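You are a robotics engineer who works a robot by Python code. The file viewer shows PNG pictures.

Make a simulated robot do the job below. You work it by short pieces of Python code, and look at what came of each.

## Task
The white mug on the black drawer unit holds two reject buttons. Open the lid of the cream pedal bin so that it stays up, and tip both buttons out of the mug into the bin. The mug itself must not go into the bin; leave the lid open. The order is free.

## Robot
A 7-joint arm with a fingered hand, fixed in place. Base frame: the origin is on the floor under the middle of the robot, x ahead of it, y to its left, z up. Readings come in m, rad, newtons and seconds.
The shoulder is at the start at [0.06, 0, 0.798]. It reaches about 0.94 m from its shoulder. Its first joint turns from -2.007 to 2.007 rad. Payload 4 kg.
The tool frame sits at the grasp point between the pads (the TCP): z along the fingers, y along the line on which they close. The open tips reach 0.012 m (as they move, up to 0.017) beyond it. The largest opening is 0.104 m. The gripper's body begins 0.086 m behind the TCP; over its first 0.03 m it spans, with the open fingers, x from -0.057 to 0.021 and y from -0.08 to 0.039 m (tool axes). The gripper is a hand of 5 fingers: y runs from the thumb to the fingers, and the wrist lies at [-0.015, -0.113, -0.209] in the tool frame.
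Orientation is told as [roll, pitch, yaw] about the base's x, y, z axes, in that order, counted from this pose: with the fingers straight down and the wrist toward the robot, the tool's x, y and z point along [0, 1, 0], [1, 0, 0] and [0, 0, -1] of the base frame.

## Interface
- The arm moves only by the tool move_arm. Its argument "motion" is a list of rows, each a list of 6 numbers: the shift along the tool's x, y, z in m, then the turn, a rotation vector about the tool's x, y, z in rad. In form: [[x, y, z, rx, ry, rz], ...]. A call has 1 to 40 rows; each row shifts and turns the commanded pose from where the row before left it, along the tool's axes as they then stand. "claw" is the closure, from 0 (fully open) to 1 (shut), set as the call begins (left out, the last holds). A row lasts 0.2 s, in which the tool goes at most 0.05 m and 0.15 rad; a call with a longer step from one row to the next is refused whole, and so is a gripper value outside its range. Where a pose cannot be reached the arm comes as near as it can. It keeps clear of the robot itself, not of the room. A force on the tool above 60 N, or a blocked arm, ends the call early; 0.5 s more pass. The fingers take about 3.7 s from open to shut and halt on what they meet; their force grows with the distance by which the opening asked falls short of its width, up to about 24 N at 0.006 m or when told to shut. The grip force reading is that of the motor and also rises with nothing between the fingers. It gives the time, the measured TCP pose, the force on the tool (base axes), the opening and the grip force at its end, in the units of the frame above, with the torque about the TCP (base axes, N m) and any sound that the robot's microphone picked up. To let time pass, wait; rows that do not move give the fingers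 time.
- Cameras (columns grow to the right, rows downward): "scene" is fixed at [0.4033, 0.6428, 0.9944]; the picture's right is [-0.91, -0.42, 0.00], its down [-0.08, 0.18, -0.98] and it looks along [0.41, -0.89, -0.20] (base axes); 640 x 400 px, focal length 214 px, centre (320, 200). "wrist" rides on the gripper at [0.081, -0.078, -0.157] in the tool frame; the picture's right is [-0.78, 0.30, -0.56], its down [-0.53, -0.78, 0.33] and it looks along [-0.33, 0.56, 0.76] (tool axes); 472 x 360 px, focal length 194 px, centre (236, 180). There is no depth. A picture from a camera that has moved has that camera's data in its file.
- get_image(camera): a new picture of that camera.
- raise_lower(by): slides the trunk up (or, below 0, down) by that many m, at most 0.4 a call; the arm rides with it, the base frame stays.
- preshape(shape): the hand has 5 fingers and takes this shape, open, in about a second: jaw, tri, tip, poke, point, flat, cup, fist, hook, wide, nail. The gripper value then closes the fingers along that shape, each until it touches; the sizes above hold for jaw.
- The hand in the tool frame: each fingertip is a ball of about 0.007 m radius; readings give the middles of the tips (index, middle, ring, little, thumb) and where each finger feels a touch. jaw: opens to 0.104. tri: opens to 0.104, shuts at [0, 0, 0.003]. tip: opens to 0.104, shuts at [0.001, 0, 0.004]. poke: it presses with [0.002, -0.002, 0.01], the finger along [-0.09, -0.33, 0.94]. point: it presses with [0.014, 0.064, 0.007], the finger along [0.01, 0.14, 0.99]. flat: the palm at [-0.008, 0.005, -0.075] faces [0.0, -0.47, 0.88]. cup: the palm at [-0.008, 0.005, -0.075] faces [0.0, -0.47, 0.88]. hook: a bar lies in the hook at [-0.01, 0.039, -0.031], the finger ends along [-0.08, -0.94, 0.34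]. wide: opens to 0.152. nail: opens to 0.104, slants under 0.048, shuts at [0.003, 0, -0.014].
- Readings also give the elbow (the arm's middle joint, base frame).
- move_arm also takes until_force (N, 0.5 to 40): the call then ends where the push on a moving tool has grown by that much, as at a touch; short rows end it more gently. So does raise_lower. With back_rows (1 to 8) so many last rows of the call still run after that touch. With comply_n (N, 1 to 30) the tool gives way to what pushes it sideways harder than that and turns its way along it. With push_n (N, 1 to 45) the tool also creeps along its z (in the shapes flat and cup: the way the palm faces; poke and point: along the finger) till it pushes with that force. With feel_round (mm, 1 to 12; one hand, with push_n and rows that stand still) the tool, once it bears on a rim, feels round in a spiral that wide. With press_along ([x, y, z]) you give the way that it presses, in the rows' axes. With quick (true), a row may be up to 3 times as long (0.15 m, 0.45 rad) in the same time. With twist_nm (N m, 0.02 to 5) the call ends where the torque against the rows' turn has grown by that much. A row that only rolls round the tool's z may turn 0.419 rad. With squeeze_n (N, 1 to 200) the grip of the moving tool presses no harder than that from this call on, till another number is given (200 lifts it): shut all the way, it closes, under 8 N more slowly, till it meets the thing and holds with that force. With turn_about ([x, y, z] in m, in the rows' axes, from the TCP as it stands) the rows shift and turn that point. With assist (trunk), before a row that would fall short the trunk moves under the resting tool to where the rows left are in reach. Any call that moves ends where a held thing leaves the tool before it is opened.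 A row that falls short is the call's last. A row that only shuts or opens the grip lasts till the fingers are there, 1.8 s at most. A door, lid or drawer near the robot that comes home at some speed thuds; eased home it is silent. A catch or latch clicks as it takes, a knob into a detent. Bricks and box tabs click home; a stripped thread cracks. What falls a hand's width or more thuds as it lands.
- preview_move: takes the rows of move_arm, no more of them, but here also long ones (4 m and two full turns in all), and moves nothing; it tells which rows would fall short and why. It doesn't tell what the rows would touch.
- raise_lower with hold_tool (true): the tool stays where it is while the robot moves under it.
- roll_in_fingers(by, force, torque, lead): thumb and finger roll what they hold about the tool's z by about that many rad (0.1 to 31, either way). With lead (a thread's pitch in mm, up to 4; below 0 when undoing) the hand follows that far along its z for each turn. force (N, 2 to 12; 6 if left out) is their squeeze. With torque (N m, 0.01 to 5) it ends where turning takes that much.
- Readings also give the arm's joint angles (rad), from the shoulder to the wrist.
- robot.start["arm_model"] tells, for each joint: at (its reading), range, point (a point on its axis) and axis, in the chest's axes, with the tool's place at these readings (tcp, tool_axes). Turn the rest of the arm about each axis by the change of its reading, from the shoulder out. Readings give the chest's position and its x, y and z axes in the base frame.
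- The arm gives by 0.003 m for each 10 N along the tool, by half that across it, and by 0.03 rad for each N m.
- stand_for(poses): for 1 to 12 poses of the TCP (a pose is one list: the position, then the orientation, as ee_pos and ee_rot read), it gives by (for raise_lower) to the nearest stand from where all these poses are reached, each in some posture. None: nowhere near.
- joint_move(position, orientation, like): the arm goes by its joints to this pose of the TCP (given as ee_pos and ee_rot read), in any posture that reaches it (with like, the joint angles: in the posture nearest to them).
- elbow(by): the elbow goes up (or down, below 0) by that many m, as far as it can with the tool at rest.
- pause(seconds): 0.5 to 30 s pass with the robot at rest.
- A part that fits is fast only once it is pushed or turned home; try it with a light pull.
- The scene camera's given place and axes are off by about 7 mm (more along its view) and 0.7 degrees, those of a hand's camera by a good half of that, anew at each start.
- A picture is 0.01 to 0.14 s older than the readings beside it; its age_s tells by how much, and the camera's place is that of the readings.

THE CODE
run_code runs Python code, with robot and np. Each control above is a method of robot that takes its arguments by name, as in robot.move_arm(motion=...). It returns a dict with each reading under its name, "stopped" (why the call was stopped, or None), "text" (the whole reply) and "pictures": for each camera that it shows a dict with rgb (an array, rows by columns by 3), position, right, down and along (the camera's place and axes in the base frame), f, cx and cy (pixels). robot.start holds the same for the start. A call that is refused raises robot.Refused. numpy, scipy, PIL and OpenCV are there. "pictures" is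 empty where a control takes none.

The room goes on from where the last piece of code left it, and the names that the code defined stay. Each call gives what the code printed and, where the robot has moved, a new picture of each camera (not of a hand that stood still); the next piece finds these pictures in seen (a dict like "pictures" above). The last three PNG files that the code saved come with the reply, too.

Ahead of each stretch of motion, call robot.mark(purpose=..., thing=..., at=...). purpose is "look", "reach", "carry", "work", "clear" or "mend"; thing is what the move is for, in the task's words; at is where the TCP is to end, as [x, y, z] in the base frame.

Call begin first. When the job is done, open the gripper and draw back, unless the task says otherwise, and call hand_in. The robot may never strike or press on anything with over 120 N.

Request:
begin()

```text
The code runs in /workdir/runs/start0.
t: 0.0
ee_pos: [0.4691, -0.0604, 1.1621]
ee_rot: [-0.003, 0.004, -0.001]
force: [-0.4, 0.1, -0.5]
ft_torque: [0.01, 0.0, -0.02]
width: 0.1035
finger_force: 0.1
shape: jaw
fingertips: [[0.006, 0.0579, 0.0029], [-0.011, 0.0599, 0.0037], [-0.0282, 0.059, -0.0002], [-0.0435, 0.0572, -0.019], [0.0001, -0.059, 0.0026]]
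joint angles: [0.187, 0.106, -0.082, 0.761, 0.166, 1.642, -0.199]
elbow: [0.0989, -0.0072, 1.1462]
trunk travel left (down, up): [-0.378, 0.612]
chest position: [0.0008, 0.0008, 0.7968]
chest axes: [[1.0, -0.0002, -0.0008], [0.0002, 1.0, -0.0004], [0.0008, 0.0004, 1.0]]
at 0 s; pictures: scene, wrist
```

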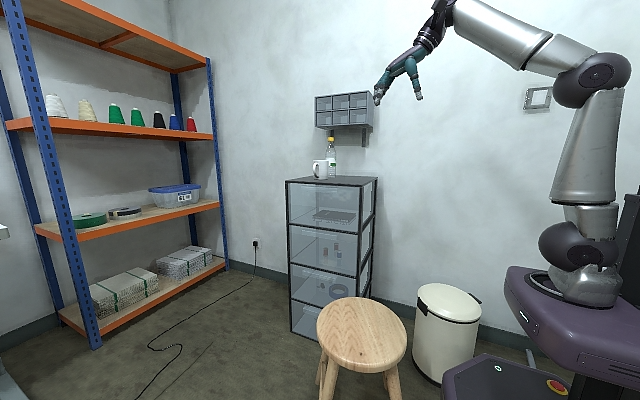

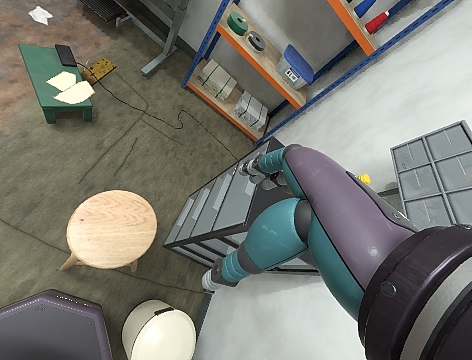

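```python
from PIL import Image
import json
print(robot.start.keys())
print(robot.start['text'])
print(robot.start['arm_model'])
P=robot.start['pictures']
for k,v in P.items():
    print(k,{a:b for a,b in v.items() if a!='rgb'})
def crop(p,box,s,name):
    im=Image.fromarray(np.asarray(p['rgb']).astype(np.uint8)).crop(box)
    im=im.resize((im.width*s,im.height*s),Image.BICUBIC); im.save(name)
crop(P['scene'],(270,80,400,220),7,'a.png')
crop(P['scene'],(390,260,530,400),7,'b.png')
crop(P['wrist'],(90,260,230,360),7,'c.png')
```

```text
dict_keys(['stopped', 'text', 't', 'ee_pos', 'ee_rot', 'force', 'ft_torque', 'width', 'finger_force', 'shape', 'fingertips', 'joint angles', 'elbow', 'trunk travel left (down, up)', 'chest position', 'chest axes', 'pictures', 'arm_model'])
t: 0.0
ee_pos: [0.4691, -0.0604, 1.1621]
ee_rot: [-0.003, 0.004, -0.001]
force: [-0.4, 0.1, -0.5]
ft_torque: [0.01, 0.0, -0.02]
width: 0.1035
finger_force: 0.1
shape: jaw
fingertips: [[0.006, 0.0579, 0.0029], [-0.011, 0.0599, 0.0037], [-0.0282, 0.059, -0.0002], [-0.0435, 0.0572, -0.019], [0.0001, -0.059, 0.0026]]
joint angles: [0.187, 0.106, -0.082, 0.761, 0.166, 1.642, -0.199]
elbow: [0.0989, -0.0072, 1.1462]
trunk travel left (down, up): [-0.378, 0.612]
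chest position: [0.0008, 0.0008, 0.7968]
chest axes: [[1.0, -0.0002, -0.0008], [0.0002, 1.0, -0.0004], [0.0008, 0.0004, 1.0]]
{'at': [0.18727, 0.10734, -0.08168, 0.76184, 0.16668, 1.64288, -0.19862], 'range': [[-1.95477, 1.95477], [-0.31416, 2.70526], [-2.56563, 2.56563], [0.03491, 2.6529], [-2.86234, 2.86234], [-2.00713, 2.00713], [-3.00197, 3.00197]], 'point': [[0.0594, -0.0003, -0.0998], [0.0593, -0.0003, 0.0002], [0.0703, -0.0025, 0.1046], [0.0959, -0.0075, 0.3482], [0.1784, -0.0296, 0.4206], [0.3539, -0.0766, 0.5744], [0.396, -0.0766, 0.5185]], 'axis': [[0.0008, 0.0004, -1.0], [0.1863, 0.9825, 0.0006], [0.1044, -0.0204, 0.9943], [0.2654, 0.9641, -0.0081], [0.7371, -0.1974, 0.6463], [0.1586, 0.9802, 0.1186], [0.6021, -0.0008, -0.7984]], 'slides': [False, False, False, False, False, False, False], 'tcp': [0.4674, -0.0617, 0.3652], 'tool_axes': [[0.001, 1.0, -0.0003], [1.0, -0.001, 0.0003], [0.0003, -0.0003, -1.0]]}
scene {'position': array([0.4033, 0.6428, 0.9944]), 'right': array([-0.9093, -0.4161,  0.    ]), 'down': array([-0.0842,  0.184 , -0.9793]), 'along': array([ 0.4075, -0.8905, -0.2023]), 'f': 214.5, 'cx': 320.0, 'cy': 200.0, 'age_s': 0.092}
wrist {'position': array([0.393 , 0.0207, 1.3185]), 'right': array([ 0.297 , -0.7757,  0.5568]), 'down': array([-0.7784, -0.5344, -0.3293]), 'along': array([ 0.553 , -0.3355, -0.7626]), 'f': 193.6, 'cx': 236.0, 'cy': 180.0, 'age_s': 0.043}
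at 0 s; pictures: a.png, b.png, c.png
```

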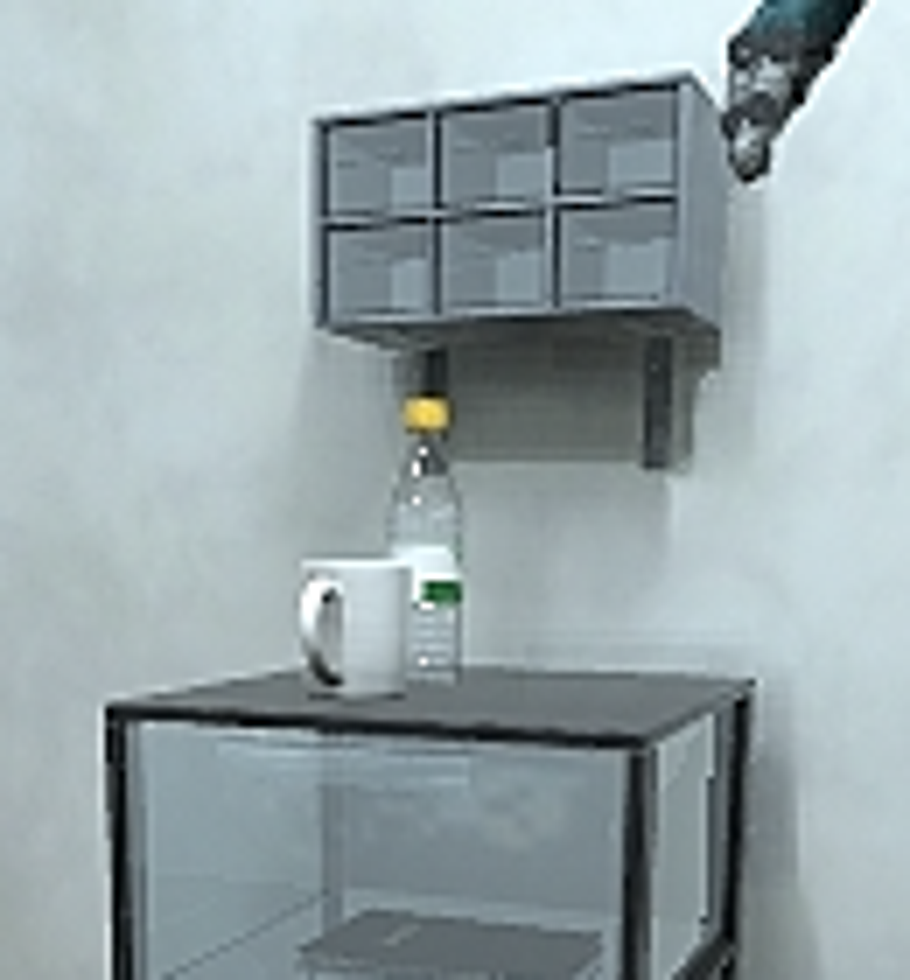

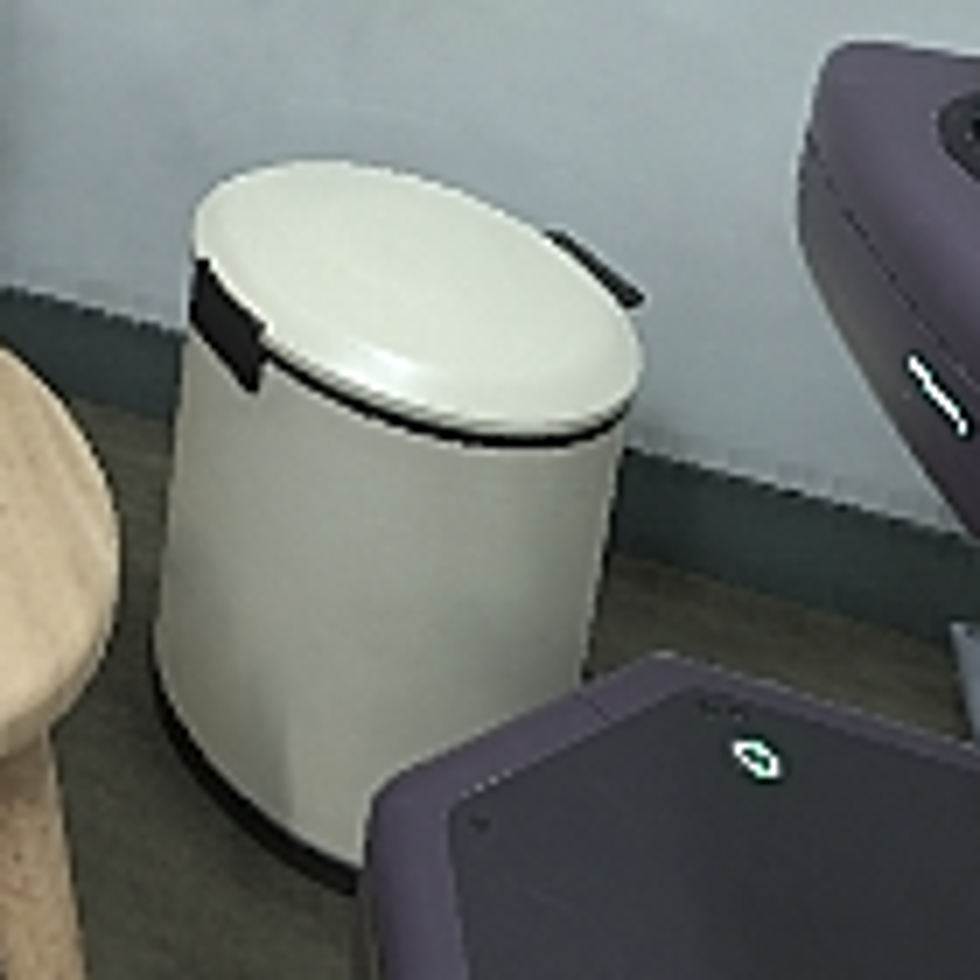

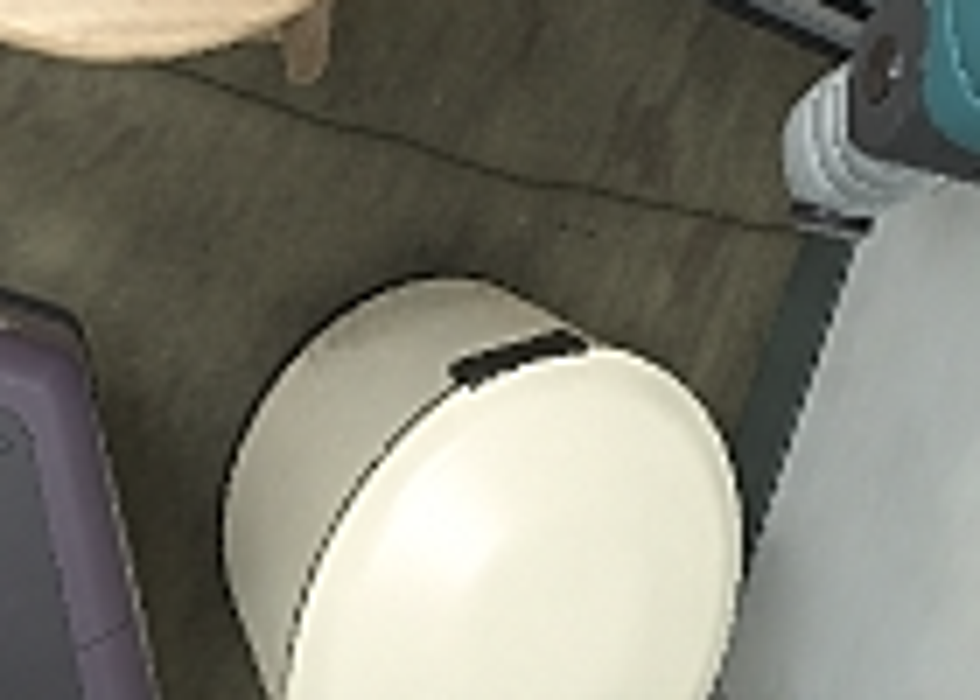

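```python
def ray(p,u,v):
    d=np.array(p['along'])+np.array(p['right'])*(u-p['cx'])/p['f']+np.array(p['down'])*(v-p['cy'])/p['f']
    return np.array(p['position']),d/np.linalg.norm(d)
def onz(p,u,v,z):
    o,d=ray(p,u,v); return o+d*(z-o[2])/d[2]
def tri(*obs):
    A=np.zeros((3,3));b=np.zeros(3);R=[]
    for p,u,v in obs:
        o,d=ray(p,u,v);M=np.eye(3)-np.outer(d,d);A+=M;b+=M@o;R.append((o,M))
    x=np.linalg.solve(A,b)
    return x,[round(float(np.linalg.norm(M@(x-o))),4) for o,M in R]
def proj(p,X):
    X=np.atleast_2d(X)-np.array(p['position'])
    z=X@np.array(p['along'])
    return np.c_[p['cx']+p['f']*(X@np.array(p['right']))/z,p['cy']+p['f']*(X@np.array(p['down']))/z]
np.set_printoptions(precision=4,suppress=True,linewidth=150)
S0=P['scene'];W0=P['wrist']
print('hinge end A',tri((S0,390+203/7,260+260/7),(W0,90+580/7,260+340/7)))
print('hinge end B',tri((S0,390+262/7,260+325/7),(W0,90+460/7,260+378/7)))
print('cap',tri((S0,270+427/7,80+410/7),(W0,365,179)))
print('stool',tri((S0,361,329),(W0,112,229)))
for z in (0.35,0.38,0.4,0.42):
    print(z,'tab',onz(S0,390+553/7,260+233/7,z),onz(S0,390+642/7,260+300/7,z))
print('bin bottom',[onz(S0,390+a/7,260+b/7,0) for a,b in [(155,690),(190,765),(260,845),(350,895)]])
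print('wall',[onz(S0,a,b,0) for a,b in [(232,269),(288,285),(400,317),(480,339),(525,352)]])
print('unit',[onz(S0,a,b,0) for a,b in [(291,333)]], onz(W0,163,246,0))
crop(W0,(150,100,472,330),4,'a.png')
crop(S0,(400,0,640,400),3,'b.png')
```

```text
hinge end A (array([ 0.3483, -0.3401,  0.3593]), [0.0055, 0.0055])
hinge end B (array([ 0.3146, -0.2788,  0.3653]), [0.0066, 0.0066])
cap (array([ 0.854 , -0.494 ,  1.0841]), [0.0037, 0.0037])
stool (array([0.5229, 0.0405, 0.4393]), [0.0087, 0.0087])
0.35 tab [ 0.1358 -0.4851  0.35  ] [ 0.0979 -0.4275  0.35  ]
0.38 tab [ 0.1483 -0.4326  0.38  ] [ 0.1121 -0.3777  0.38  ]
0.4 tab [ 0.1566 -0.3976  0.4   ] [ 0.1216 -0.3445  0.4   ]
0.42 tab [ 0.1649 -0.3626  0.42  ] [ 0.1311 -0.3112  0.42  ]
bin bottom [array([ 0.3546, -0.3591,  0.    ]), array([ 0.3311, -0.3093,  0.    ]), array([ 0.2894, -0.2703,  0.    ]), array([ 0.2392, -0.2598,  0.    ])]
wall [array([ 1.8516, -0.627 ,  0.    ]), array([ 1.262 , -0.6298,  0.    ]), array([ 0.4336, -0.6336,  0.    ]), array([ 0.0167, -0.6424,  0.    ]), array([-0.175 , -0.6418,  0.    ])]
unit [array([ 0.9908, -0.2418,  0.    ])] [ 0.6065 -0.253   0.    ]
at 0 s; pictures: a.png, b.png
```

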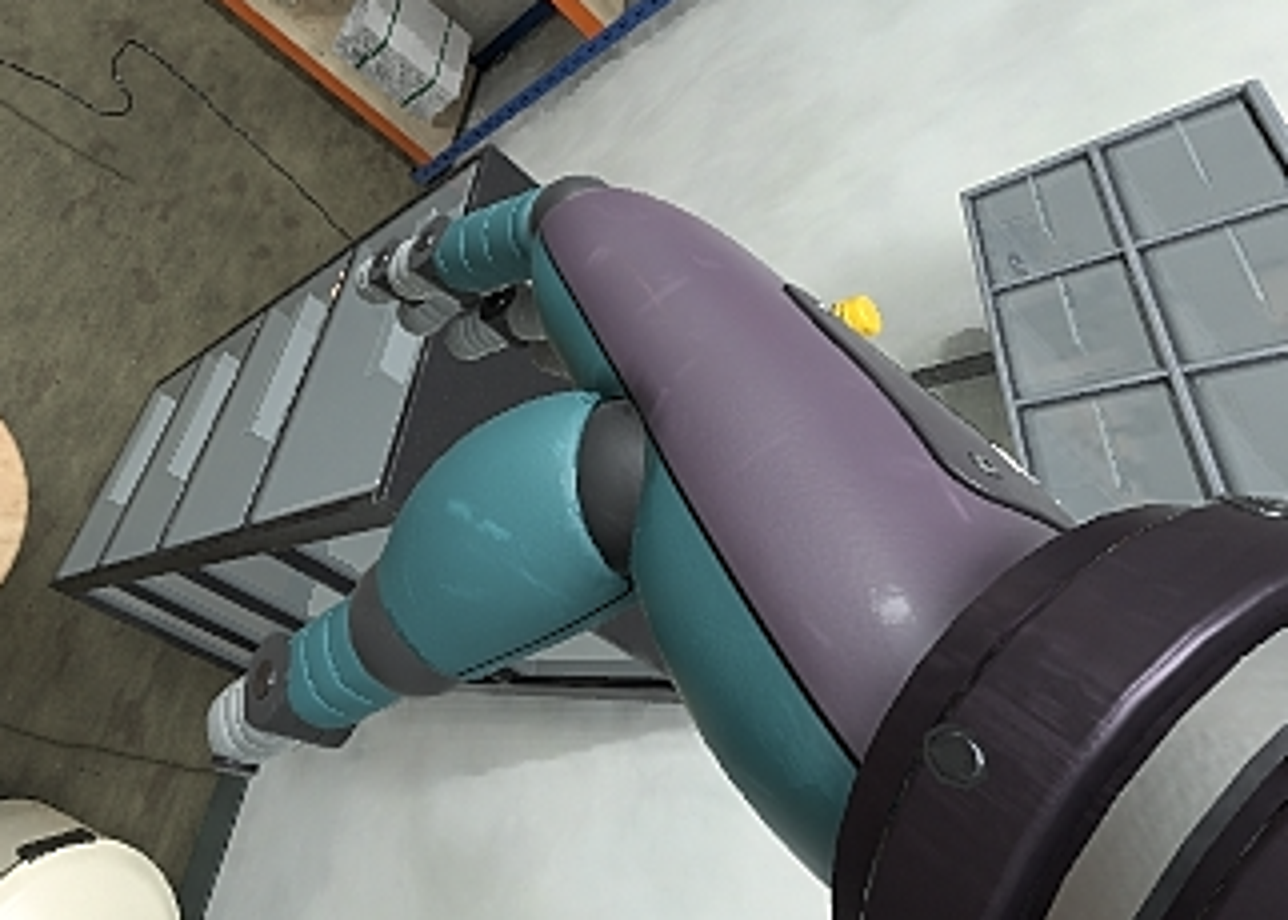

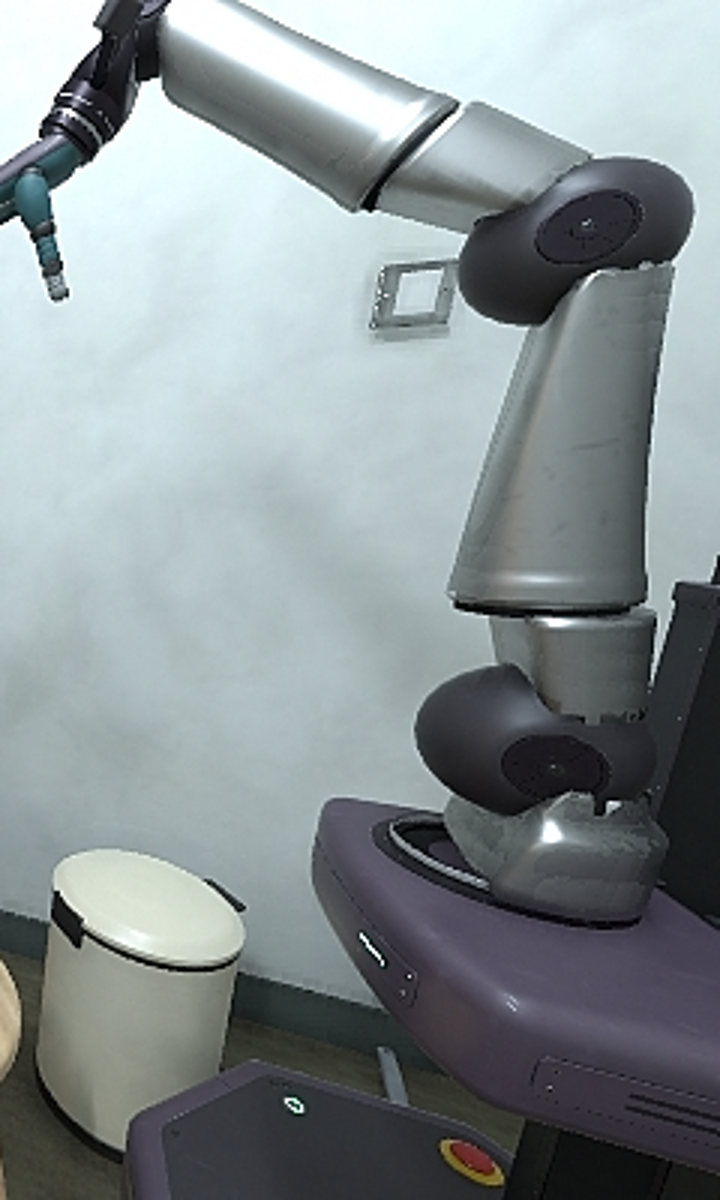

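```python
def avg(cam,n=6):
    ps=[]
    for i in range(n):
        r=robot.get_image(camera=cam); ps.append(r['pictures'][cam])
    p=dict(ps[-1]); p['rgb']=np.mean([q['rgb'].astype(float) for q in ps],0)
    return p
S1=avg('scene',8);W1=avg('wrist',8)
from PIL import ImageDraw
def show(p,box,s,name,pts=(),lines=(),gamma=1.0,grid=0):
    a=(255*(np.clip(np.asarray(p['rgb']),0,255)/255.)**gamma).astype(np.uint8)
    im=Image.fromarray(a).crop(box); im=im.resize((im.width*s,im.height*s),Image.BICUBIC)
    d=ImageDraw.Draw(im)
    f=lambda X:[((u-box[0])*s,(v-box[1])*s) for u,v in proj(p,X)]
    for X in pts:
        for u,v in f(X): d.ellipse([u-3,v-3,u+3,v+3],outline='red')
    for L in lines: d.line(f(L),fill='red')
    if grid:
        for u in range((box[0]//grid+1)*grid,box[2],grid): d.line([((u-box[0])*s,0),((u-box[0])*s,8)],fill='yellow'); d.text(((u-box[0])*s,8),str(u),fill='yellow')
        for v in range((box[1]//grid+1)*grid,box[3],grid): d.line([(0,(v-box[1])*s),(8,(v-box[1])*s)],fill='yellow'); d.text((8,(v-box[1])*s),str(v),fill='yellow')
    im.save(name)
def circ(c,r,z): 
    t=np.linspace(0,2*np.pi,80); return np.c_[c[0]+r*np.cos(t),c[1]+r*np.sin(t),0*t+z]
c=(0.228,-0.383)
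show(S1,(390,260,530,400),7,'a.png',lines=[circ(c,0.125,0.355),circ(c,0.125,0)])
show(W1,(90,260,230,360),7,'b.png',lines=[circ(c,0.125,0.355),circ(c,0.125,0)])
show(S1,(295,130,355,190),16,'c.png',grid=5)
print('unit top front right',tri((S1,270+645/7,80+738/7),(W1,150+388/4,100+505/4)))
print('unit top front left',tri((S1,270+105/7,80+707/7),(W1,150+487/4,100+145/4)))
print('cab top left',tri((S1,270+315/7,80+120/7),(W1,150+1250/4,100+82/4)))
print('cab bot left',tri((S1,270+317/7,80+326/7),(W1,150+962/4,100+193/4)))
print('base corners',tri((S1,443,373),(W1,53,290)),tri((S1,485,353),(W1,101,305)))
```

```text
unit top front right (array([ 0.6131, -0.2618,  0.8679]), [0.0059, 0.0059])
unit top front left (array([ 1.0024, -0.2549,  0.8682]), [0.0042, 0.0042])
cab top left (array([ 0.9659, -0.5207,  1.3144]), [0.0011, 0.0011])
cab bot left (array([ 0.9616, -0.515 ,  1.1562]), [0.0016, 0.0016])
base corners (array([0.2942, 0.0775, 0.4227]), [0.0043, 0.0043]) (array([ 0.2339, -0.0585,  0.4158]), [0.0567, 0.0567])
at 0 s; pictures: a.png, b.png, c.png
```

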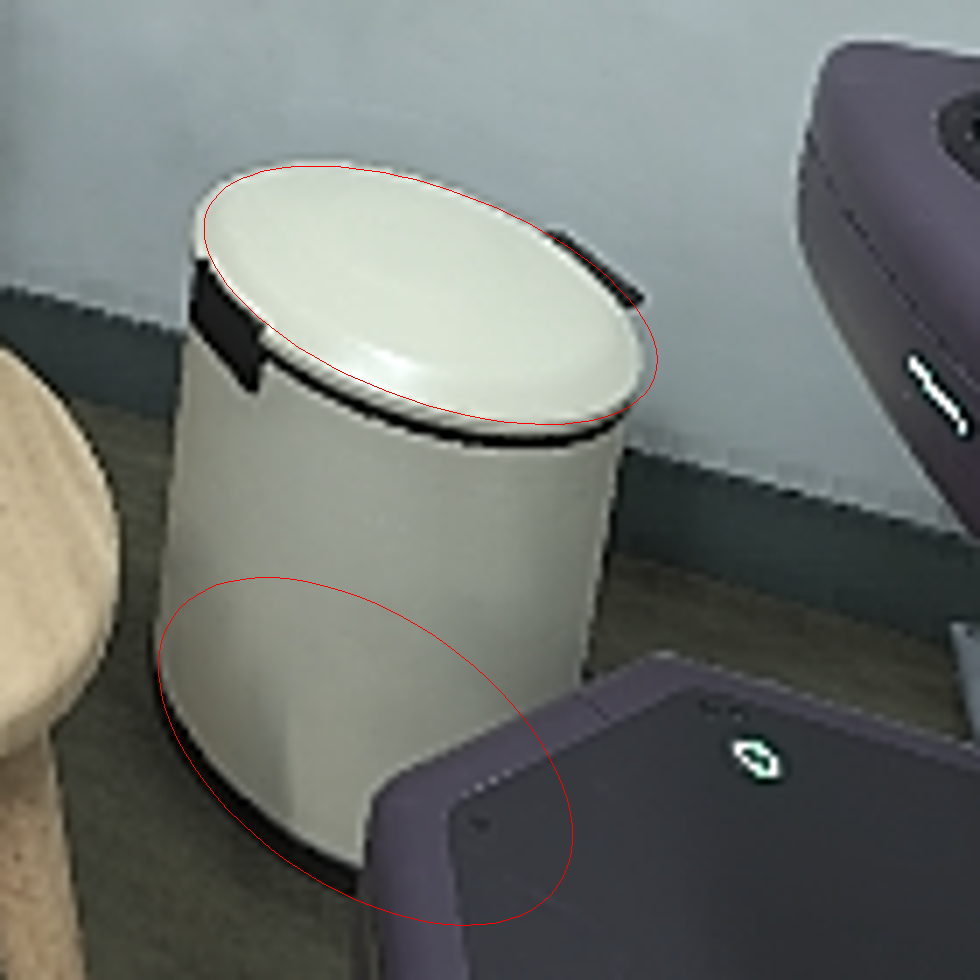

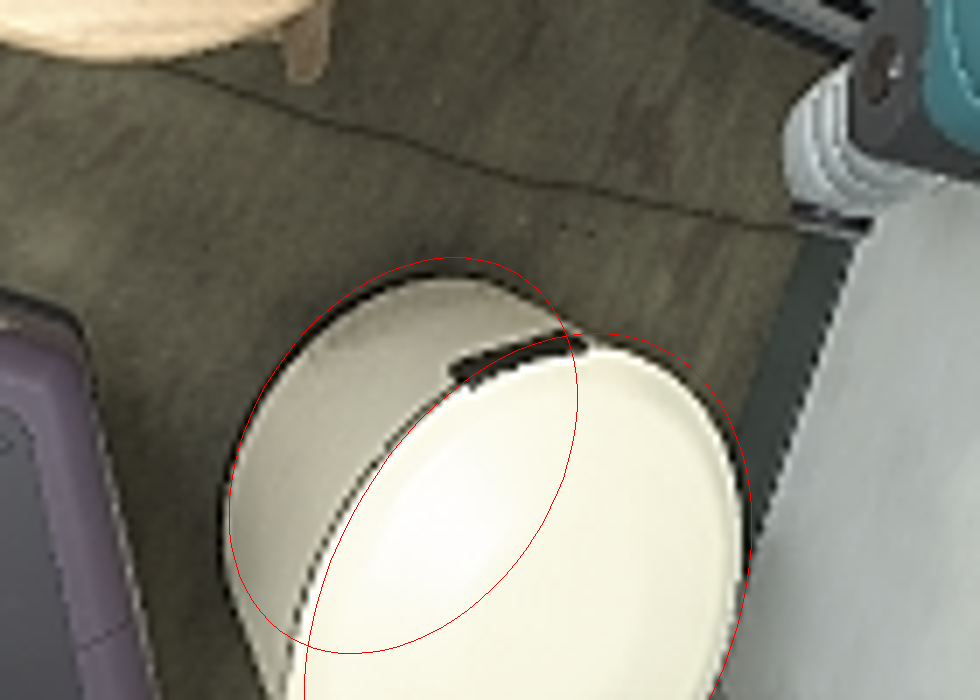

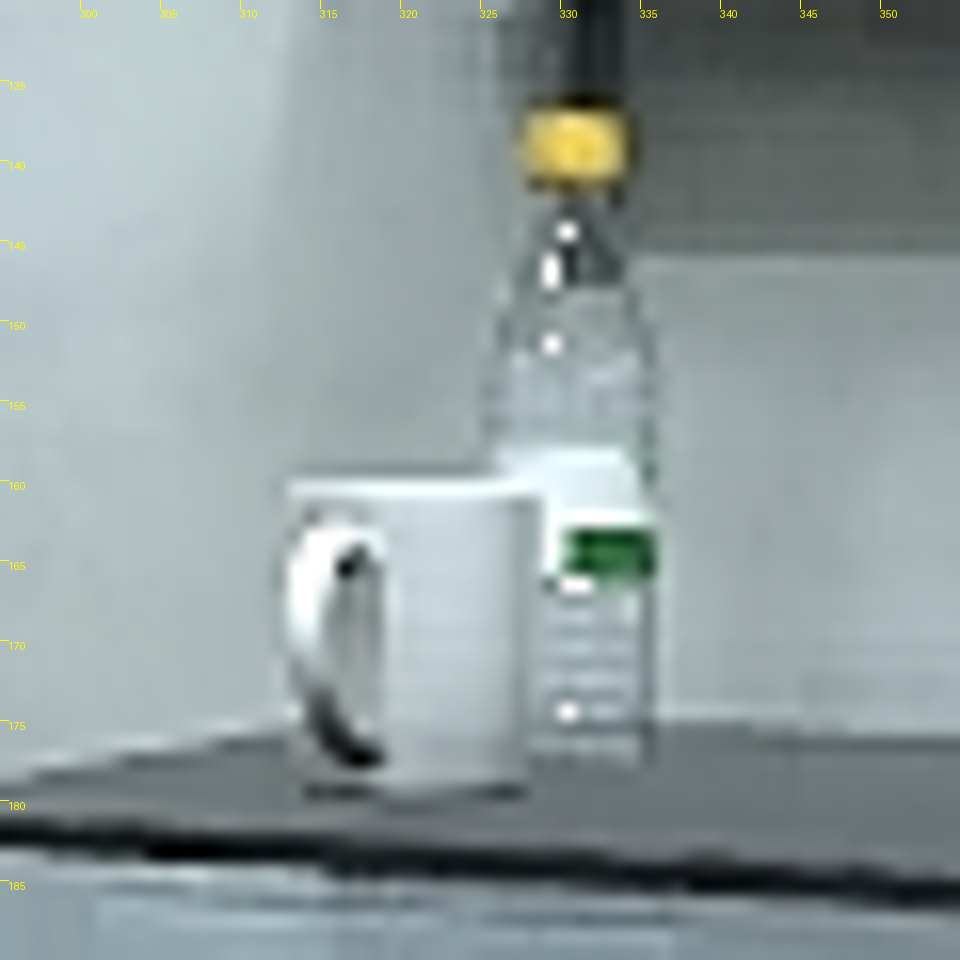

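```python
from scipy.spatial.transform import Rotation as Rot, Slerp
from scipy.optimize import least_squares
AM=robot.start['arm_model']
q0=np.array(AM['at']);RNG=np.array(AM['range']);PT=np.array(AM['point']);AX=np.array(AM['axis']);AX/=np.linalg.norm(AX,axis=1)[:,None]
R0=np.array([[0,1,0],[1,0,0],[0,0,-1.]]).T
def rpy2R(r): return Rot.from_euler('xyz',r).as_matrix()@R0
def R2rpy(R): return Rot.from_matrix(R@R0.T).as_euler('xyz')
def fk(q,h):
    R=np.eye(3);t=np.zeros(3);pts=[]
    for i in range(7):
        pts.append(R@PT[i]+t)
        Ri=Rot.from_rotvec(AX[i]*(q[i]-q0[i])).as_matrix()
        t=t+R@(PT[i]-Ri@PT[i]);R=R@Ri
    o=np.array([0.001,0.001,h])
    return R@np.array(AM['tcp'])+t+o,R@np.array(AM['tool_axes']).T,np.array(pts)+o
def ik(p,R,h,qs,w=0.01):
    qs=np.array(qs)
    def f(q):
        a,b,_=fk(q,h); return np.r_[(a-p)*3,Rot.from_matrix(b@R.T).as_rotvec(),w*(q-qs)]
    s=least_squares(f,np.clip(qs,RNG[:,0]+1e-3,RNG[:,1]-1e-3),bounds=(RNG[:,0],RNG[:,1]))
    return s.x,np.linalg.norm(s.fun[:6])
last=robot.start
Rs=rpy2R(last['ee_rot']);ps=np.array(last['ee_pos'])
CAMp=Rs.T@(W0['position']-ps);CAMr=Rs.T@W0['right'];CAMd=Rs.T@W0['down'];CAMa=Rs.T@W0['along']
print(CAMp,CAMr,CAMd,CAMa)
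def camat(p,R): return dict(position=p+R@CAMp,right=R@CAMr,down=R@CAMd,along=R@CAMa,f=W0['f'],cx=236,cy=180)
print('mug',onz(S1,321,179.3,0.868),onz(S1,321,179.3,0.872),'bottle',onz(S1,330.5,177,0.872))
for z in (0.2,0.25,0.3,0.35):
    print(z,[onz(S1,a,b,z) for a,b in[(443,373),(485,353)]],[onz(W1,a,b,z) for a,b in[(53,290),(101,305),(112,358)]])
print([onz(S1,a,b,0.66) for a,b in[(509,267),(525,267),(580,350)]])
```

```text
[ 0.0806 -0.0768 -0.1563] [-0.7771  0.2955 -0.5557] [-0.5342 -0.7765  0.334 ] [-0.3327  0.5564  0.7614]
mug [ 0.8857 -0.4245  0.868 ] [ 0.8704 -0.3907  0.872 ] bottle [ 0.8713 -0.5279  0.872 ]
0.2 [array([ 0.2577, -0.1424,  0.2   ]), array([ 0.0929, -0.309 ,  0.2   ])] [array([0.2642, 0.092 , 0.2   ]), array([ 0.2645, -0.0938,  0.2   ]), array([ 0.1154, -0.2389,  0.2   ])]
0.25 [array([ 0.2669, -0.093 ,  0.25  ]), array([ 0.1124, -0.2491,  0.25  ])] [array([0.2699, 0.0888, 0.25  ]), array([ 0.2702, -0.0887,  0.25  ]), array([ 0.1278, -0.2273,  0.25  ])]
0.3 [array([ 0.276 , -0.0436,  0.3   ]), array([ 0.1319, -0.1892,  0.3   ])] [array([0.2757, 0.0856, 0.3   ]), array([ 0.276 , -0.0836,  0.3   ]), array([ 0.1402, -0.2157,  0.3   ])]
0.35 [array([0.2852, 0.0058, 0.35  ]), array([ 0.1515, -0.1293,  0.35  ])] [array([0.2814, 0.0824, 0.35  ]), array([ 0.2817, -0.0785,  0.35  ]), array([ 0.1526, -0.2041,  0.35  ])]
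[array([ 0.1269, -0.1466,  0.66  ]), array([ 0.0823, -0.167 ,  0.66  ]), array([0.1192, 0.1655, 0.66  ])]
at 0 s; pictures: none, as the robot has not moved
```

```python
def pose(r=None):
    r=r or last; return np.array(r['ee_pos']),rpy2R(r['ee_rot'])
def torows(poses,start=None):
    p,R=start or pose(); rows=[]
    for a,B in poses:
        rows.append([float(x) for x in np.r_[R.T@(a-p),Rot.from_matrix(R.T@B).as_rotvec()]]);p,R=a,B
    return rows
def sample(fun,v=0.04,w=0.13,ramp=2.0):
    # fun: s in 0..1 -> (p,R); even pace with soft start and end
    ss=np.linspace(0,1,201);Q=[fun(s) for s in ss]
    dt=[max(np.linalg.norm(Q[i+1][0]-Q[i][0])/v,Rot.from_matrix(Q[i][1].T@Q[i+1][1]).magnitude()/w,1e-9) for i in range(200)]
    T=np.r_[0,np.cumsum(dt)];L=T[-1];n=1
    while True:
        k=np.arange(n);sp=np.minimum(1,np.minimum(k+1,n-k)/(ramp+1))
        if sp.sum()>=L:break
        n+=1
    return [fun(s) for s in np.interp(np.cumsum(sp)/sp.sum()*L,T,ss)]
def line(a,b):
    rv=Rot.from_matrix(a[1].T@b[1]).as_rotvec()
    return lambda s:(a[0]+s*(b[0]-a[0]),a[1]@Rot.from_rotvec(rv*s).as_matrix())
def go(poses,**kw):
    global last
    last=robot.move_arm(motion=torows(poses),**kw);print(last['text']);return last
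def check(poses,h=None,q=None,every=3):
    q=np.array(last['joint angles']) if q is None else q;h=h or last['chest position'][2]
    for i,(p,R) in enumerate(poses):
        q,e=ik(p,R,h,q)
        if i%every==0 or i==len(poses)-1: J=fk(q,h)[2];print(i,p.round(3),q.round(2),round(e,4),'elb',J[3].round(2),'wr',J[5].round(2))
    return q
D=np.deg2rad
Rz=lambda a:Rot.from_euler('z',a,degrees=True).as_matrix()
Ry=lambda a:Rot.from_euler('y',a,degrees=True).as_matrix()
Rx=lambda a:Rot.from_euler('x',a,degrees=True).as_matrix()
pA=np.array([0.10,-0.455,0.47])
def path1(s):
    c=np.array([0.30,-0.40,1.0])
    return (1-s)**2*ps+2*s*(1-s)*c+s*s*pA, Rz(-150*s)@Ry(20*s)@R0
for s in np.arange(0,1.01,0.05):
    p,R=path1(s);cm=camat(p,R);print(round(s,2),p,cm['position'],proj(cm,[[0.86,-0.38,0.92],[0.112,-0.455,0.35]]).round().tolist())
Q=sample(path1);print(len(Q));check(Q)
print(robot.preview_move(motion=torows(Q))['text'])
```

```text
0.0 [ 0.4691 -0.0604  1.1621] [0.3923 0.0202 1.3184] [[299.0, 175.0], [170.0, 388.0]]
0.05 [ 0.4521 -0.0936  1.145 ] [ 0.3892 -0.0041  1.3026] [[290.0, 147.0], [183.0, 362.0]]
0.1 [ 0.435  -0.1255  1.126 ] [ 0.3869 -0.0292  1.2849] [[278.0, 119.0], [192.0, 340.0]]
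0.15 [ 0.4177 -0.1559  1.1052] [ 0.3852 -0.0552  1.2653] [[264.0, 89.0], [199.0, 320.0]]
0.2 [ 0.4002 -0.1849  1.0825] [ 0.3836 -0.0822  1.2439] [[247.0, 57.0], [204.0, 303.0]]
0.25 [ 0.3826 -0.2124  1.0581] [ 0.3818 -0.1102  1.2205] [[223.0, 20.0], [208.0, 287.0]]
0.3 [ 0.3649 -0.2385  1.0317] [ 0.3794 -0.1391  1.1952] [[191.0, -25.0], [211.0, 273.0]]
0.35 [ 0.3469 -0.2633  1.0036] [ 0.376  -0.1689  1.1681] [[143.0, -84.0], [213.0, 260.0]]
0.4 [ 0.3289 -0.2865  0.9736] [ 0.3715 -0.1992  1.1391] [[64.0, -173.0], [214.0, 249.0]]
0.45 [ 0.3107 -0.3084  0.9417] [ 0.3654 -0.2301  1.1081] [[-92.0, -336.0], [214.0, 238.0]]
0.5 [ 0.2923 -0.3289  0.908 ] [ 0.3575 -0.2612  1.0753] [[-556.0, -797.0], [213.0, 229.0]]
0.55 [ 0.2737 -0.3479  0.8725] [ 0.3477 -0.2922  1.0406] [[149752.0, 144585.0], [213.0, 221.0]]
0.6 [ 0.2551 -0.3655  0.8351] [ 0.3356 -0.3228  1.004 ] [[1263.0, 938.0], [211.0, 213.0]]
0.65 [ 0.2362 -0.3816  0.7959] [ 0.3213 -0.3528  0.9655] [[806.0, 484.0], [210.0, 207.0]]
0.7 [ 0.2172 -0.3964  0.7549] [ 0.3045 -0.3818  0.9252] [[648.0, 321.0], [208.0, 202.0]]
0.75 [ 0.1981 -0.4097  0.712 ] [ 0.2854 -0.4094  0.8829] [[565.0, 230.0], [205.0, 198.0]]
0.8 [ 0.1788 -0.4216  0.6673] [ 0.2639 -0.4353  0.8387] [[512.0, 169.0], [203.0, 195.0]]
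0.85 [ 0.1593 -0.4321  0.6207] [ 0.2401 -0.4591  0.7927] [[472.0, 121.0], [201.0, 194.0]]
0.9 [ 0.1397 -0.4412  0.5723] [ 0.2141 -0.4806  0.7447] [[439.0, 81.0], [198.0, 196.0]]
0.95 [ 0.1199 -0.4488  0.5221] [ 0.1862 -0.4995  0.6949] [[410.0, 46.0], [196.0, 201.0]]
1.0 [ 0.1   -0.455  0.47 ] [ 0.1565 -0.5154  0.6432] [[382.0, 15.0], [195.0, 211.0]]
25
0 [ 0.464 -0.071  1.157] [ 0.2   0.09 -0.09  0.8   0.15  1.63 -0.19] 0.0 elb [ 0.09 -0.01  1.15] wr [ 0.35 -0.08  1.37]
3 [ 0.419 -0.153  1.107] [ 0.28 -0.04 -0.17  1.09  0.03  1.5  -0.06] 0.0 elb [0.05 0.   1.15] wr [ 0.32 -0.13  1.32]
6 [ 0.368 -0.234  1.036] [ 0.38 -0.11 -0.25  1.36 -0.1   1.35  0.12] 0.0 elb [0.02 0.01 1.14] wr [ 0.29 -0.18  1.26]
9 [ 0.317 -0.301  0.953] [ 0.49 -0.1  -0.32  1.58 -0.2   1.19  0.35] 0.0 elb [0.03 0.02 1.15] wr [ 0.27 -0.23  1.18]
12 [ 0.267 -0.355  0.859] [ 0.58 -0.01 -0.41  1.75 -0.25  1.01  0.59] 0.0 elb [0.06 0.   1.15] wr [ 0.25 -0.29  1.09]
15 [ 0.219 -0.395  0.758] [ 0.68  0.18 -0.5   1.87 -0.22  0.81  0.79] 0.0 elb [ 0.11 -0.04  1.14] wr [ 0.22 -0.33  0.99]
18 [ 0.172 -0.425  0.652] [ 0.81  0.45 -0.53  1.9  -0.09  0.61  0.93] 0.0 elb [ 0.17 -0.11  1.11] wr [ 0.19 -0.37  0.88]
21 [ 0.128 -0.446  0.544] [ 0.97  0.75 -0.48  1.86  0.08  0.45  1.05] 0.0 elb [ 0.19 -0.2   1.05] wr [ 0.15 -0.41  0.78]
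24 [ 0.1   -0.455  0.47 ] [ 1.08  0.95 -0.44  1.78  0.18  0.37  1.12] 0.0 elb [ 0.19 -0.25  1.  ] wr [ 0.12 -0.42  0.71]
every row is in reach
fingertips at the last pose, as now bent (base frame): [[0.058, -0.486, 0.445], [0.049, -0.472, 0.444], [0.04, -0.458, 0.448], [0.028, -0.447, 0.466], [0.15, -0.427, 0.487]]
at 0 s; pictures: scene, wrist
```

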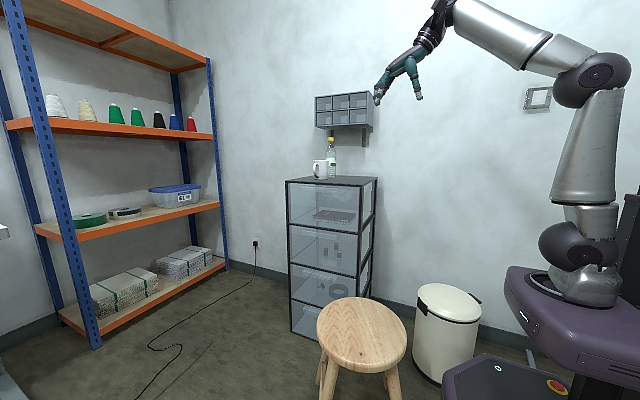

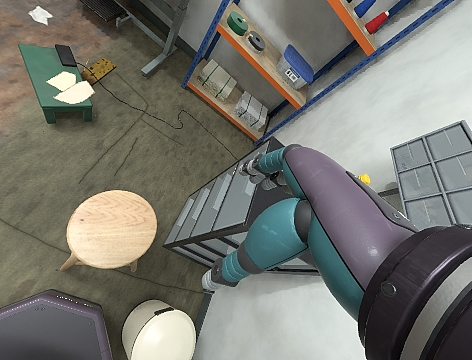

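```python
robot.mark(purpose="reach",thing="lid of the cream pedal bin",at=[0.10,-0.455,0.47])
last=robot.preshape(shape="hook");print(last['text'])
go(sample(lambda s:path1(0.18*s),ramp=1))
W2=avg('wrist',5);L2=last
show(W2,(180,20,340,160),7,'a.png',grid=10)
show(W2,(130,220,290,360),7,'b.png',grid=10)
```

```text
t: 1.6
ee_pos: [0.4691, -0.0603, 1.1623]
ee_rot: [-0.003, 0.004, -0.001]
force: [-0.4, 0.5, -0.2]
ft_torque: [-0.01, 0.02, 0.01]
width: 0.0401
finger_force: 0.0
shape: hook
fingertips: [[0.0084, 0.0337, -0.016], [-0.0118, 0.038, -0.0097], [-0.0278, 0.0347, -0.0126], [-0.0471, 0.0237, -0.0272], [0.0486, 0.0489, -0.042]]
joint angles: [0.187, 0.108, -0.082, 0.759, 0.166, 1.644, -0.199]
elbow: [0.0989, -0.0072, 1.1462]
trunk travel left (down, up): [-0.378, 0.612]
chest position: [0.0007, 0.0008, 0.7968]
chest axes: [[1.0, 0.0, -0.0008], [0.0, 1.0, -0.0004], [0.0008, 0.0004, 1.0]]
t: 3.2
ee_pos: [0.4081, -0.1751, 1.0913]
ee_rot: [0.005, 0.058, -0.473]
force: [-0.4, -0.2, -0.9]
ft_torque: [0.04, -0.03, 0.0]
width: 0.0399
finger_force: 0.0
shape: hook
fingertips: [[0.0082, 0.0327, -0.0173], [-0.0114, 0.037, -0.0105], [-0.028, 0.0312, -0.0152], [-0.0471, 0.0207, -0.0303], [0.0504, 0.0481, -0.0424]]
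joint angles: [0.298, -0.066, -0.197, 1.159, 0.005, 1.459, -0.023]
elbow: [0.0392, 0.0071, 1.1482]
joints allow a turn about the tool's z of: [1.222, -1.222]
trunk travel left (down, up): [-0.378, 0.612]
chest position: [0.0005, 0.0007, 0.7968]
chest axes: [[1.0, 0.0, -0.0005], [0.0, 1.0, -0.0003], [0.0005, 0.0003, 1.0]]
at 3 s; pictures: scene, wrist, a.png, b.png
```

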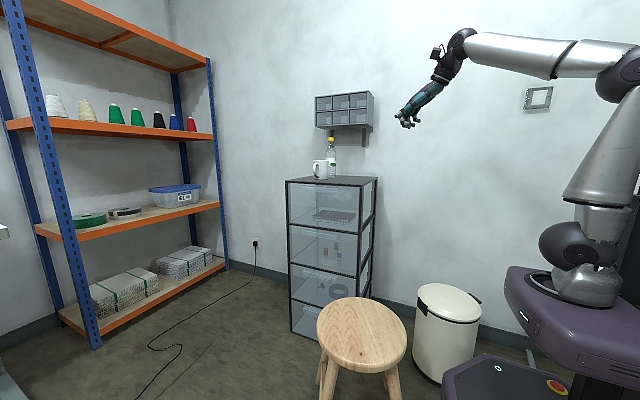

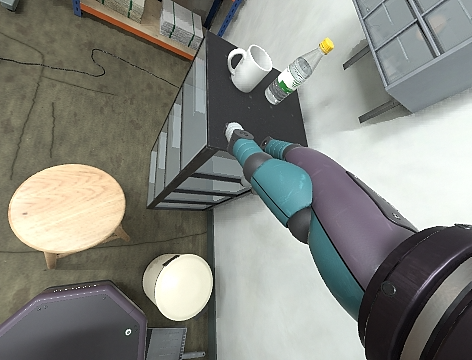

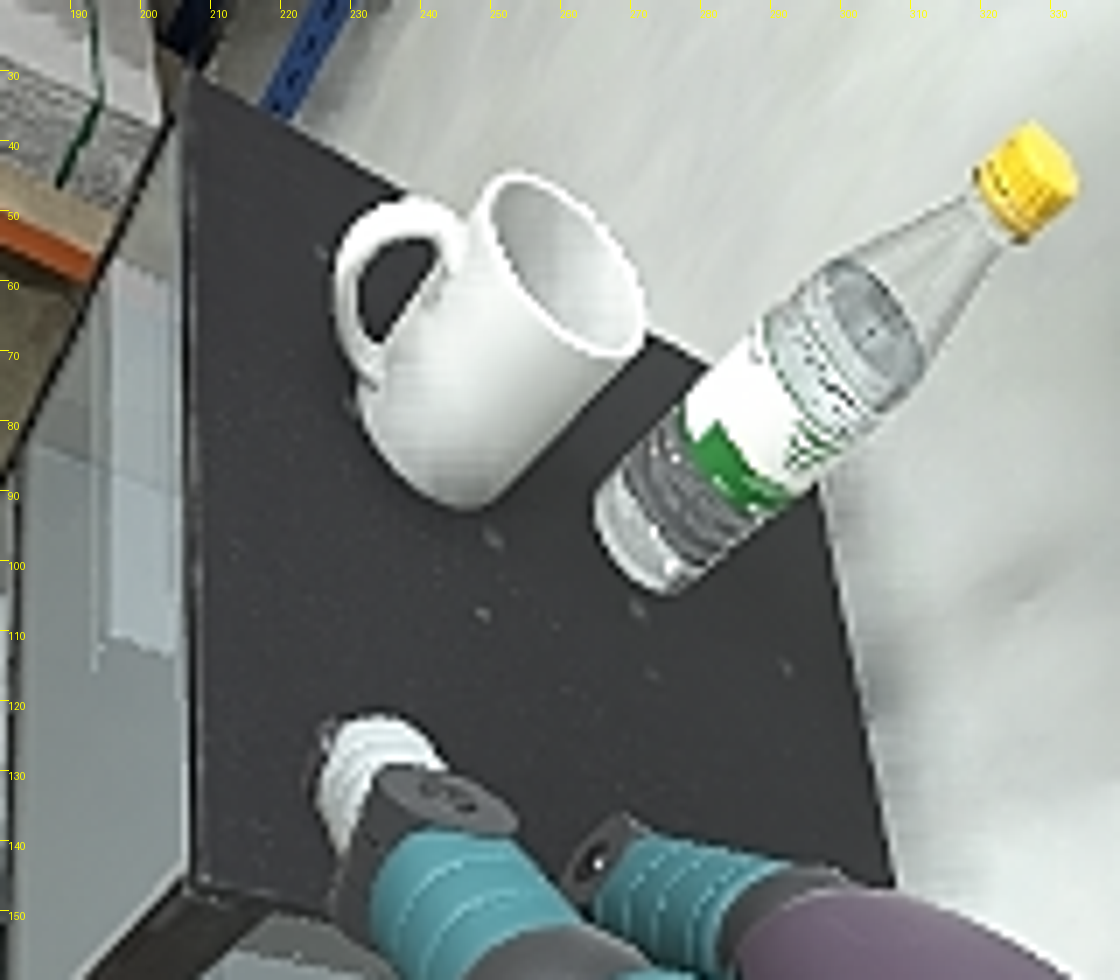

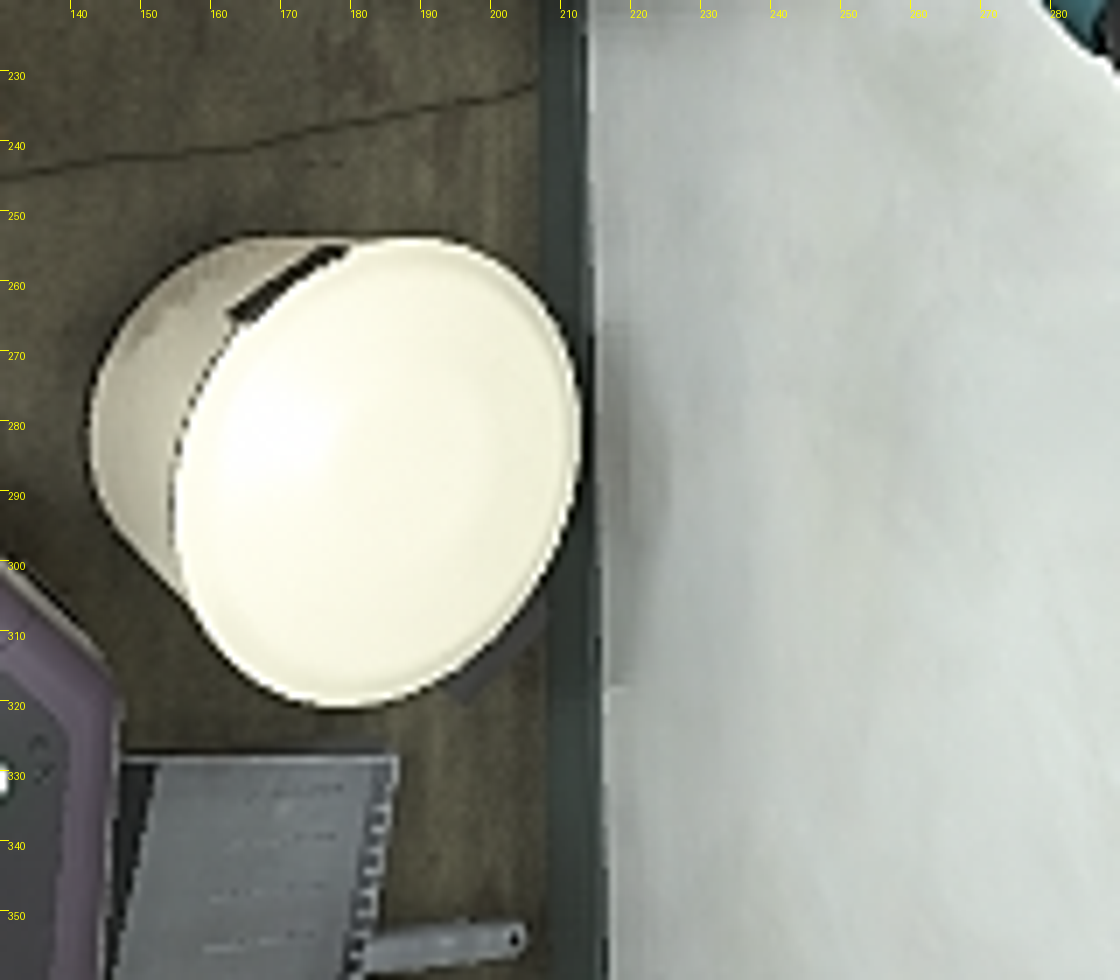

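```python
print('mug rim',tri((S1,320.8,160.4),(W2,180+560/7,20+264/7)))
print('cap',tri((S1,331,139),(W2,180+1028/7,20+178/7)))
print('unit FL',tri((S1,270+105/7,80+707/7),(W2,180+178/7,20+65/7)),'FR',tri((S1,270+645/7,80+738/7),(W2,180+195/7,20+888/7)))
print('tab',tri((S1,390+558/7,260+230/7),(W2,130+545/7,220+625/7)),tri((S1,390+645/7,260+297/7),(W2,130+462/7,220+705/7)))
print('hinge',tri((S1,390+203/7,260+260/7),(W2,130+343/7,220+248/7)),tri((S1,390+262/7,260+325/7),(W2,130+238/7,220+318/7)))
def fitcirc(X):
    X=np.array(X);A=np.c_[2*X[:,:2],np.ones(len(X))];s=np.linalg.lstsq(A,(X[:,:2]**2).sum(1),rcond=None)[0]
    r=np.sqrt(s[2]+s[0]**2+s[1]**2);return s[:2],r,np.std(np.linalg.norm(X[:,:2]-s[:2],axis=1))
rim=[(512,172),(560,188),(610,235),(642,295),(640,342),(605,358),(550,335),(500,280),(477,220),(485,185)]
for z in (0.965,0.975,0.985):print(z,fitcirc([onz(W2,180+a/7,20+b/7,z) for a,b in rim]))
print('bottle base',fitcirc([onz(W2,180+a/7,20+b/7,0.877) for a,b in [(600,480),(594,515),(612,560),(660,594),(690,582)]]))
print('handle',onz(W2,180+345/7,20+240/7,0.925))
lid=[(410,236),(500,265),(565,345),(582,430),(555,570),(480,655),(340,708),(240,675),(185,590),(178,480),(215,370),(300,280)]
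for z in (0.35,0.36):print(z,fitcirc([onz(W2,130+a/7,220+b/7,z) for a,b in lid]),[onz(W2,130+a/7,220+b/7,z) for a,b in [(545,625),(462,705),(343,248),(238,318)]])
```

```text
mug rim (array([ 0.8597, -0.3681,  0.9692]), [0.0023, 0.0023])
cap (array([ 0.8585, -0.4996,  1.0837]), [0.0012, 0.0012])
unit FL (array([ 1.0046, -0.2527,  0.871 ]), [0.0001, 0.0001]) FR (array([ 0.6127, -0.2539,  0.8689]), [0.0045, 0.0045])
tab (array([ 0.1247, -0.4768,  0.3599]), [0.0107, 0.0107]) (array([ 0.0902, -0.4244,  0.356 ]), [0.0075, 0.0075])
hinge (array([ 0.3486, -0.3467,  0.3549]), [0.0049, 0.0049]) (array([ 0.3158, -0.2836,  0.3619]), [0.0051, 0.0051])
0.965 (array([ 0.8628, -0.3735]), np.float64(0.04300906492161256), np.float64(0.001114353134792402))
0.975 (array([ 0.8463, -0.3631]), np.float64(0.041525482137150356), np.float64(0.0010759139097219694))
0.985 (array([ 0.8298, -0.3527]), np.float64(0.04004189935268867), np.float64(0.0010374746846515141))
bottle base (array([ 0.8508, -0.4943]), np.float64(0.0330174059456094), np.float64(0.0007047186632105489))
handle [ 0.8726 -0.2971  0.925 ]
0.35 (array([ 0.2177, -0.3842]), np.float64(0.12732868020149848), np.float64(0.001487675895616549)) [array([ 0.1106, -0.4816,  0.35  ]), array([ 0.0804, -0.4268,  0.35  ]), array([ 0.3434, -0.3482,  0.35  ]), array([ 0.3097, -0.2863,  0.35  ])]
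0.36 (array([ 0.2195, -0.3808]), np.float64(0.12592157797803144), np.float64(0.0014712356713308065)) [array([ 0.1136, -0.477 ,  0.36  ]), array([ 0.0837, -0.4228,  0.36  ]), array([ 0.3439, -0.3451,  0.36  ]), array([ 0.3105, -0.2839,  0.36  ])]
at 3 s; pictures: none, as the robot has not moved
```

```python
pB=np.array([0.105,-0.450,0.425])
robot.mark(purpose="reach",thing="lid of the cream pedal bin",at=pB.tolist())
def f(s):
    p,R=path1(0.18+0.82*s);return p+s*(pB-pA),R
Q=sample(f)
print(robot.preview_move(motion=torows(Q))['text'])
go(Q)
W3=avg('wrist',5);S3=avg('scene',5);L3=last
show(W3,(60,100,330,360),4,'a.png',grid=20,gamma=0.7)
show(S3,(400,200,540,340),7,'b.png',grid=10)
```

```text
every row is in reach
fingertips at the last pose, as now bent (base frame): [[0.074, -0.475, 0.431], [0.064, -0.459, 0.423], [0.058, -0.443, 0.431], [0.052, -0.424, 0.448], [0.076, -0.523, 0.449]]
t: 8.2
ee_pos: [0.1043, -0.4523, 0.4267]
ee_rot: [-0.007, 0.35, -2.618]
force: [-0.6, -0.1, 1.0]
ft_torque: [-0.01, -0.01, -0.01]
width: 0.0399
finger_force: 0.1
shape: hook
fingertips: [[0.0082, 0.0327, -0.0173], [-0.0114, 0.037, -0.0105], [-0.028, 0.0312, -0.0152], [-0.0471, 0.0207, -0.0303], [0.0504, 0.0481, -0.0424]]
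joint angles: [1.121, 1.045, -0.367, 1.756, 0.098, 0.3, 1.223]
elbow: [0.1926, -0.2746, 0.9719]
joints allow a turn about the tool's z of: [2.443, -6.283]
trunk travel left (down, up): [-0.378, 0.612]
chest position: [0.002, -0.0012, 0.7974]
chest axes: [[1.0, 0.0, -0.0005], [0.0, 1.0, 0.0011], [0.0005, -0.0011, 1.0]]
at 8 s; pictures: scene, wrist, a.png, b.png
```

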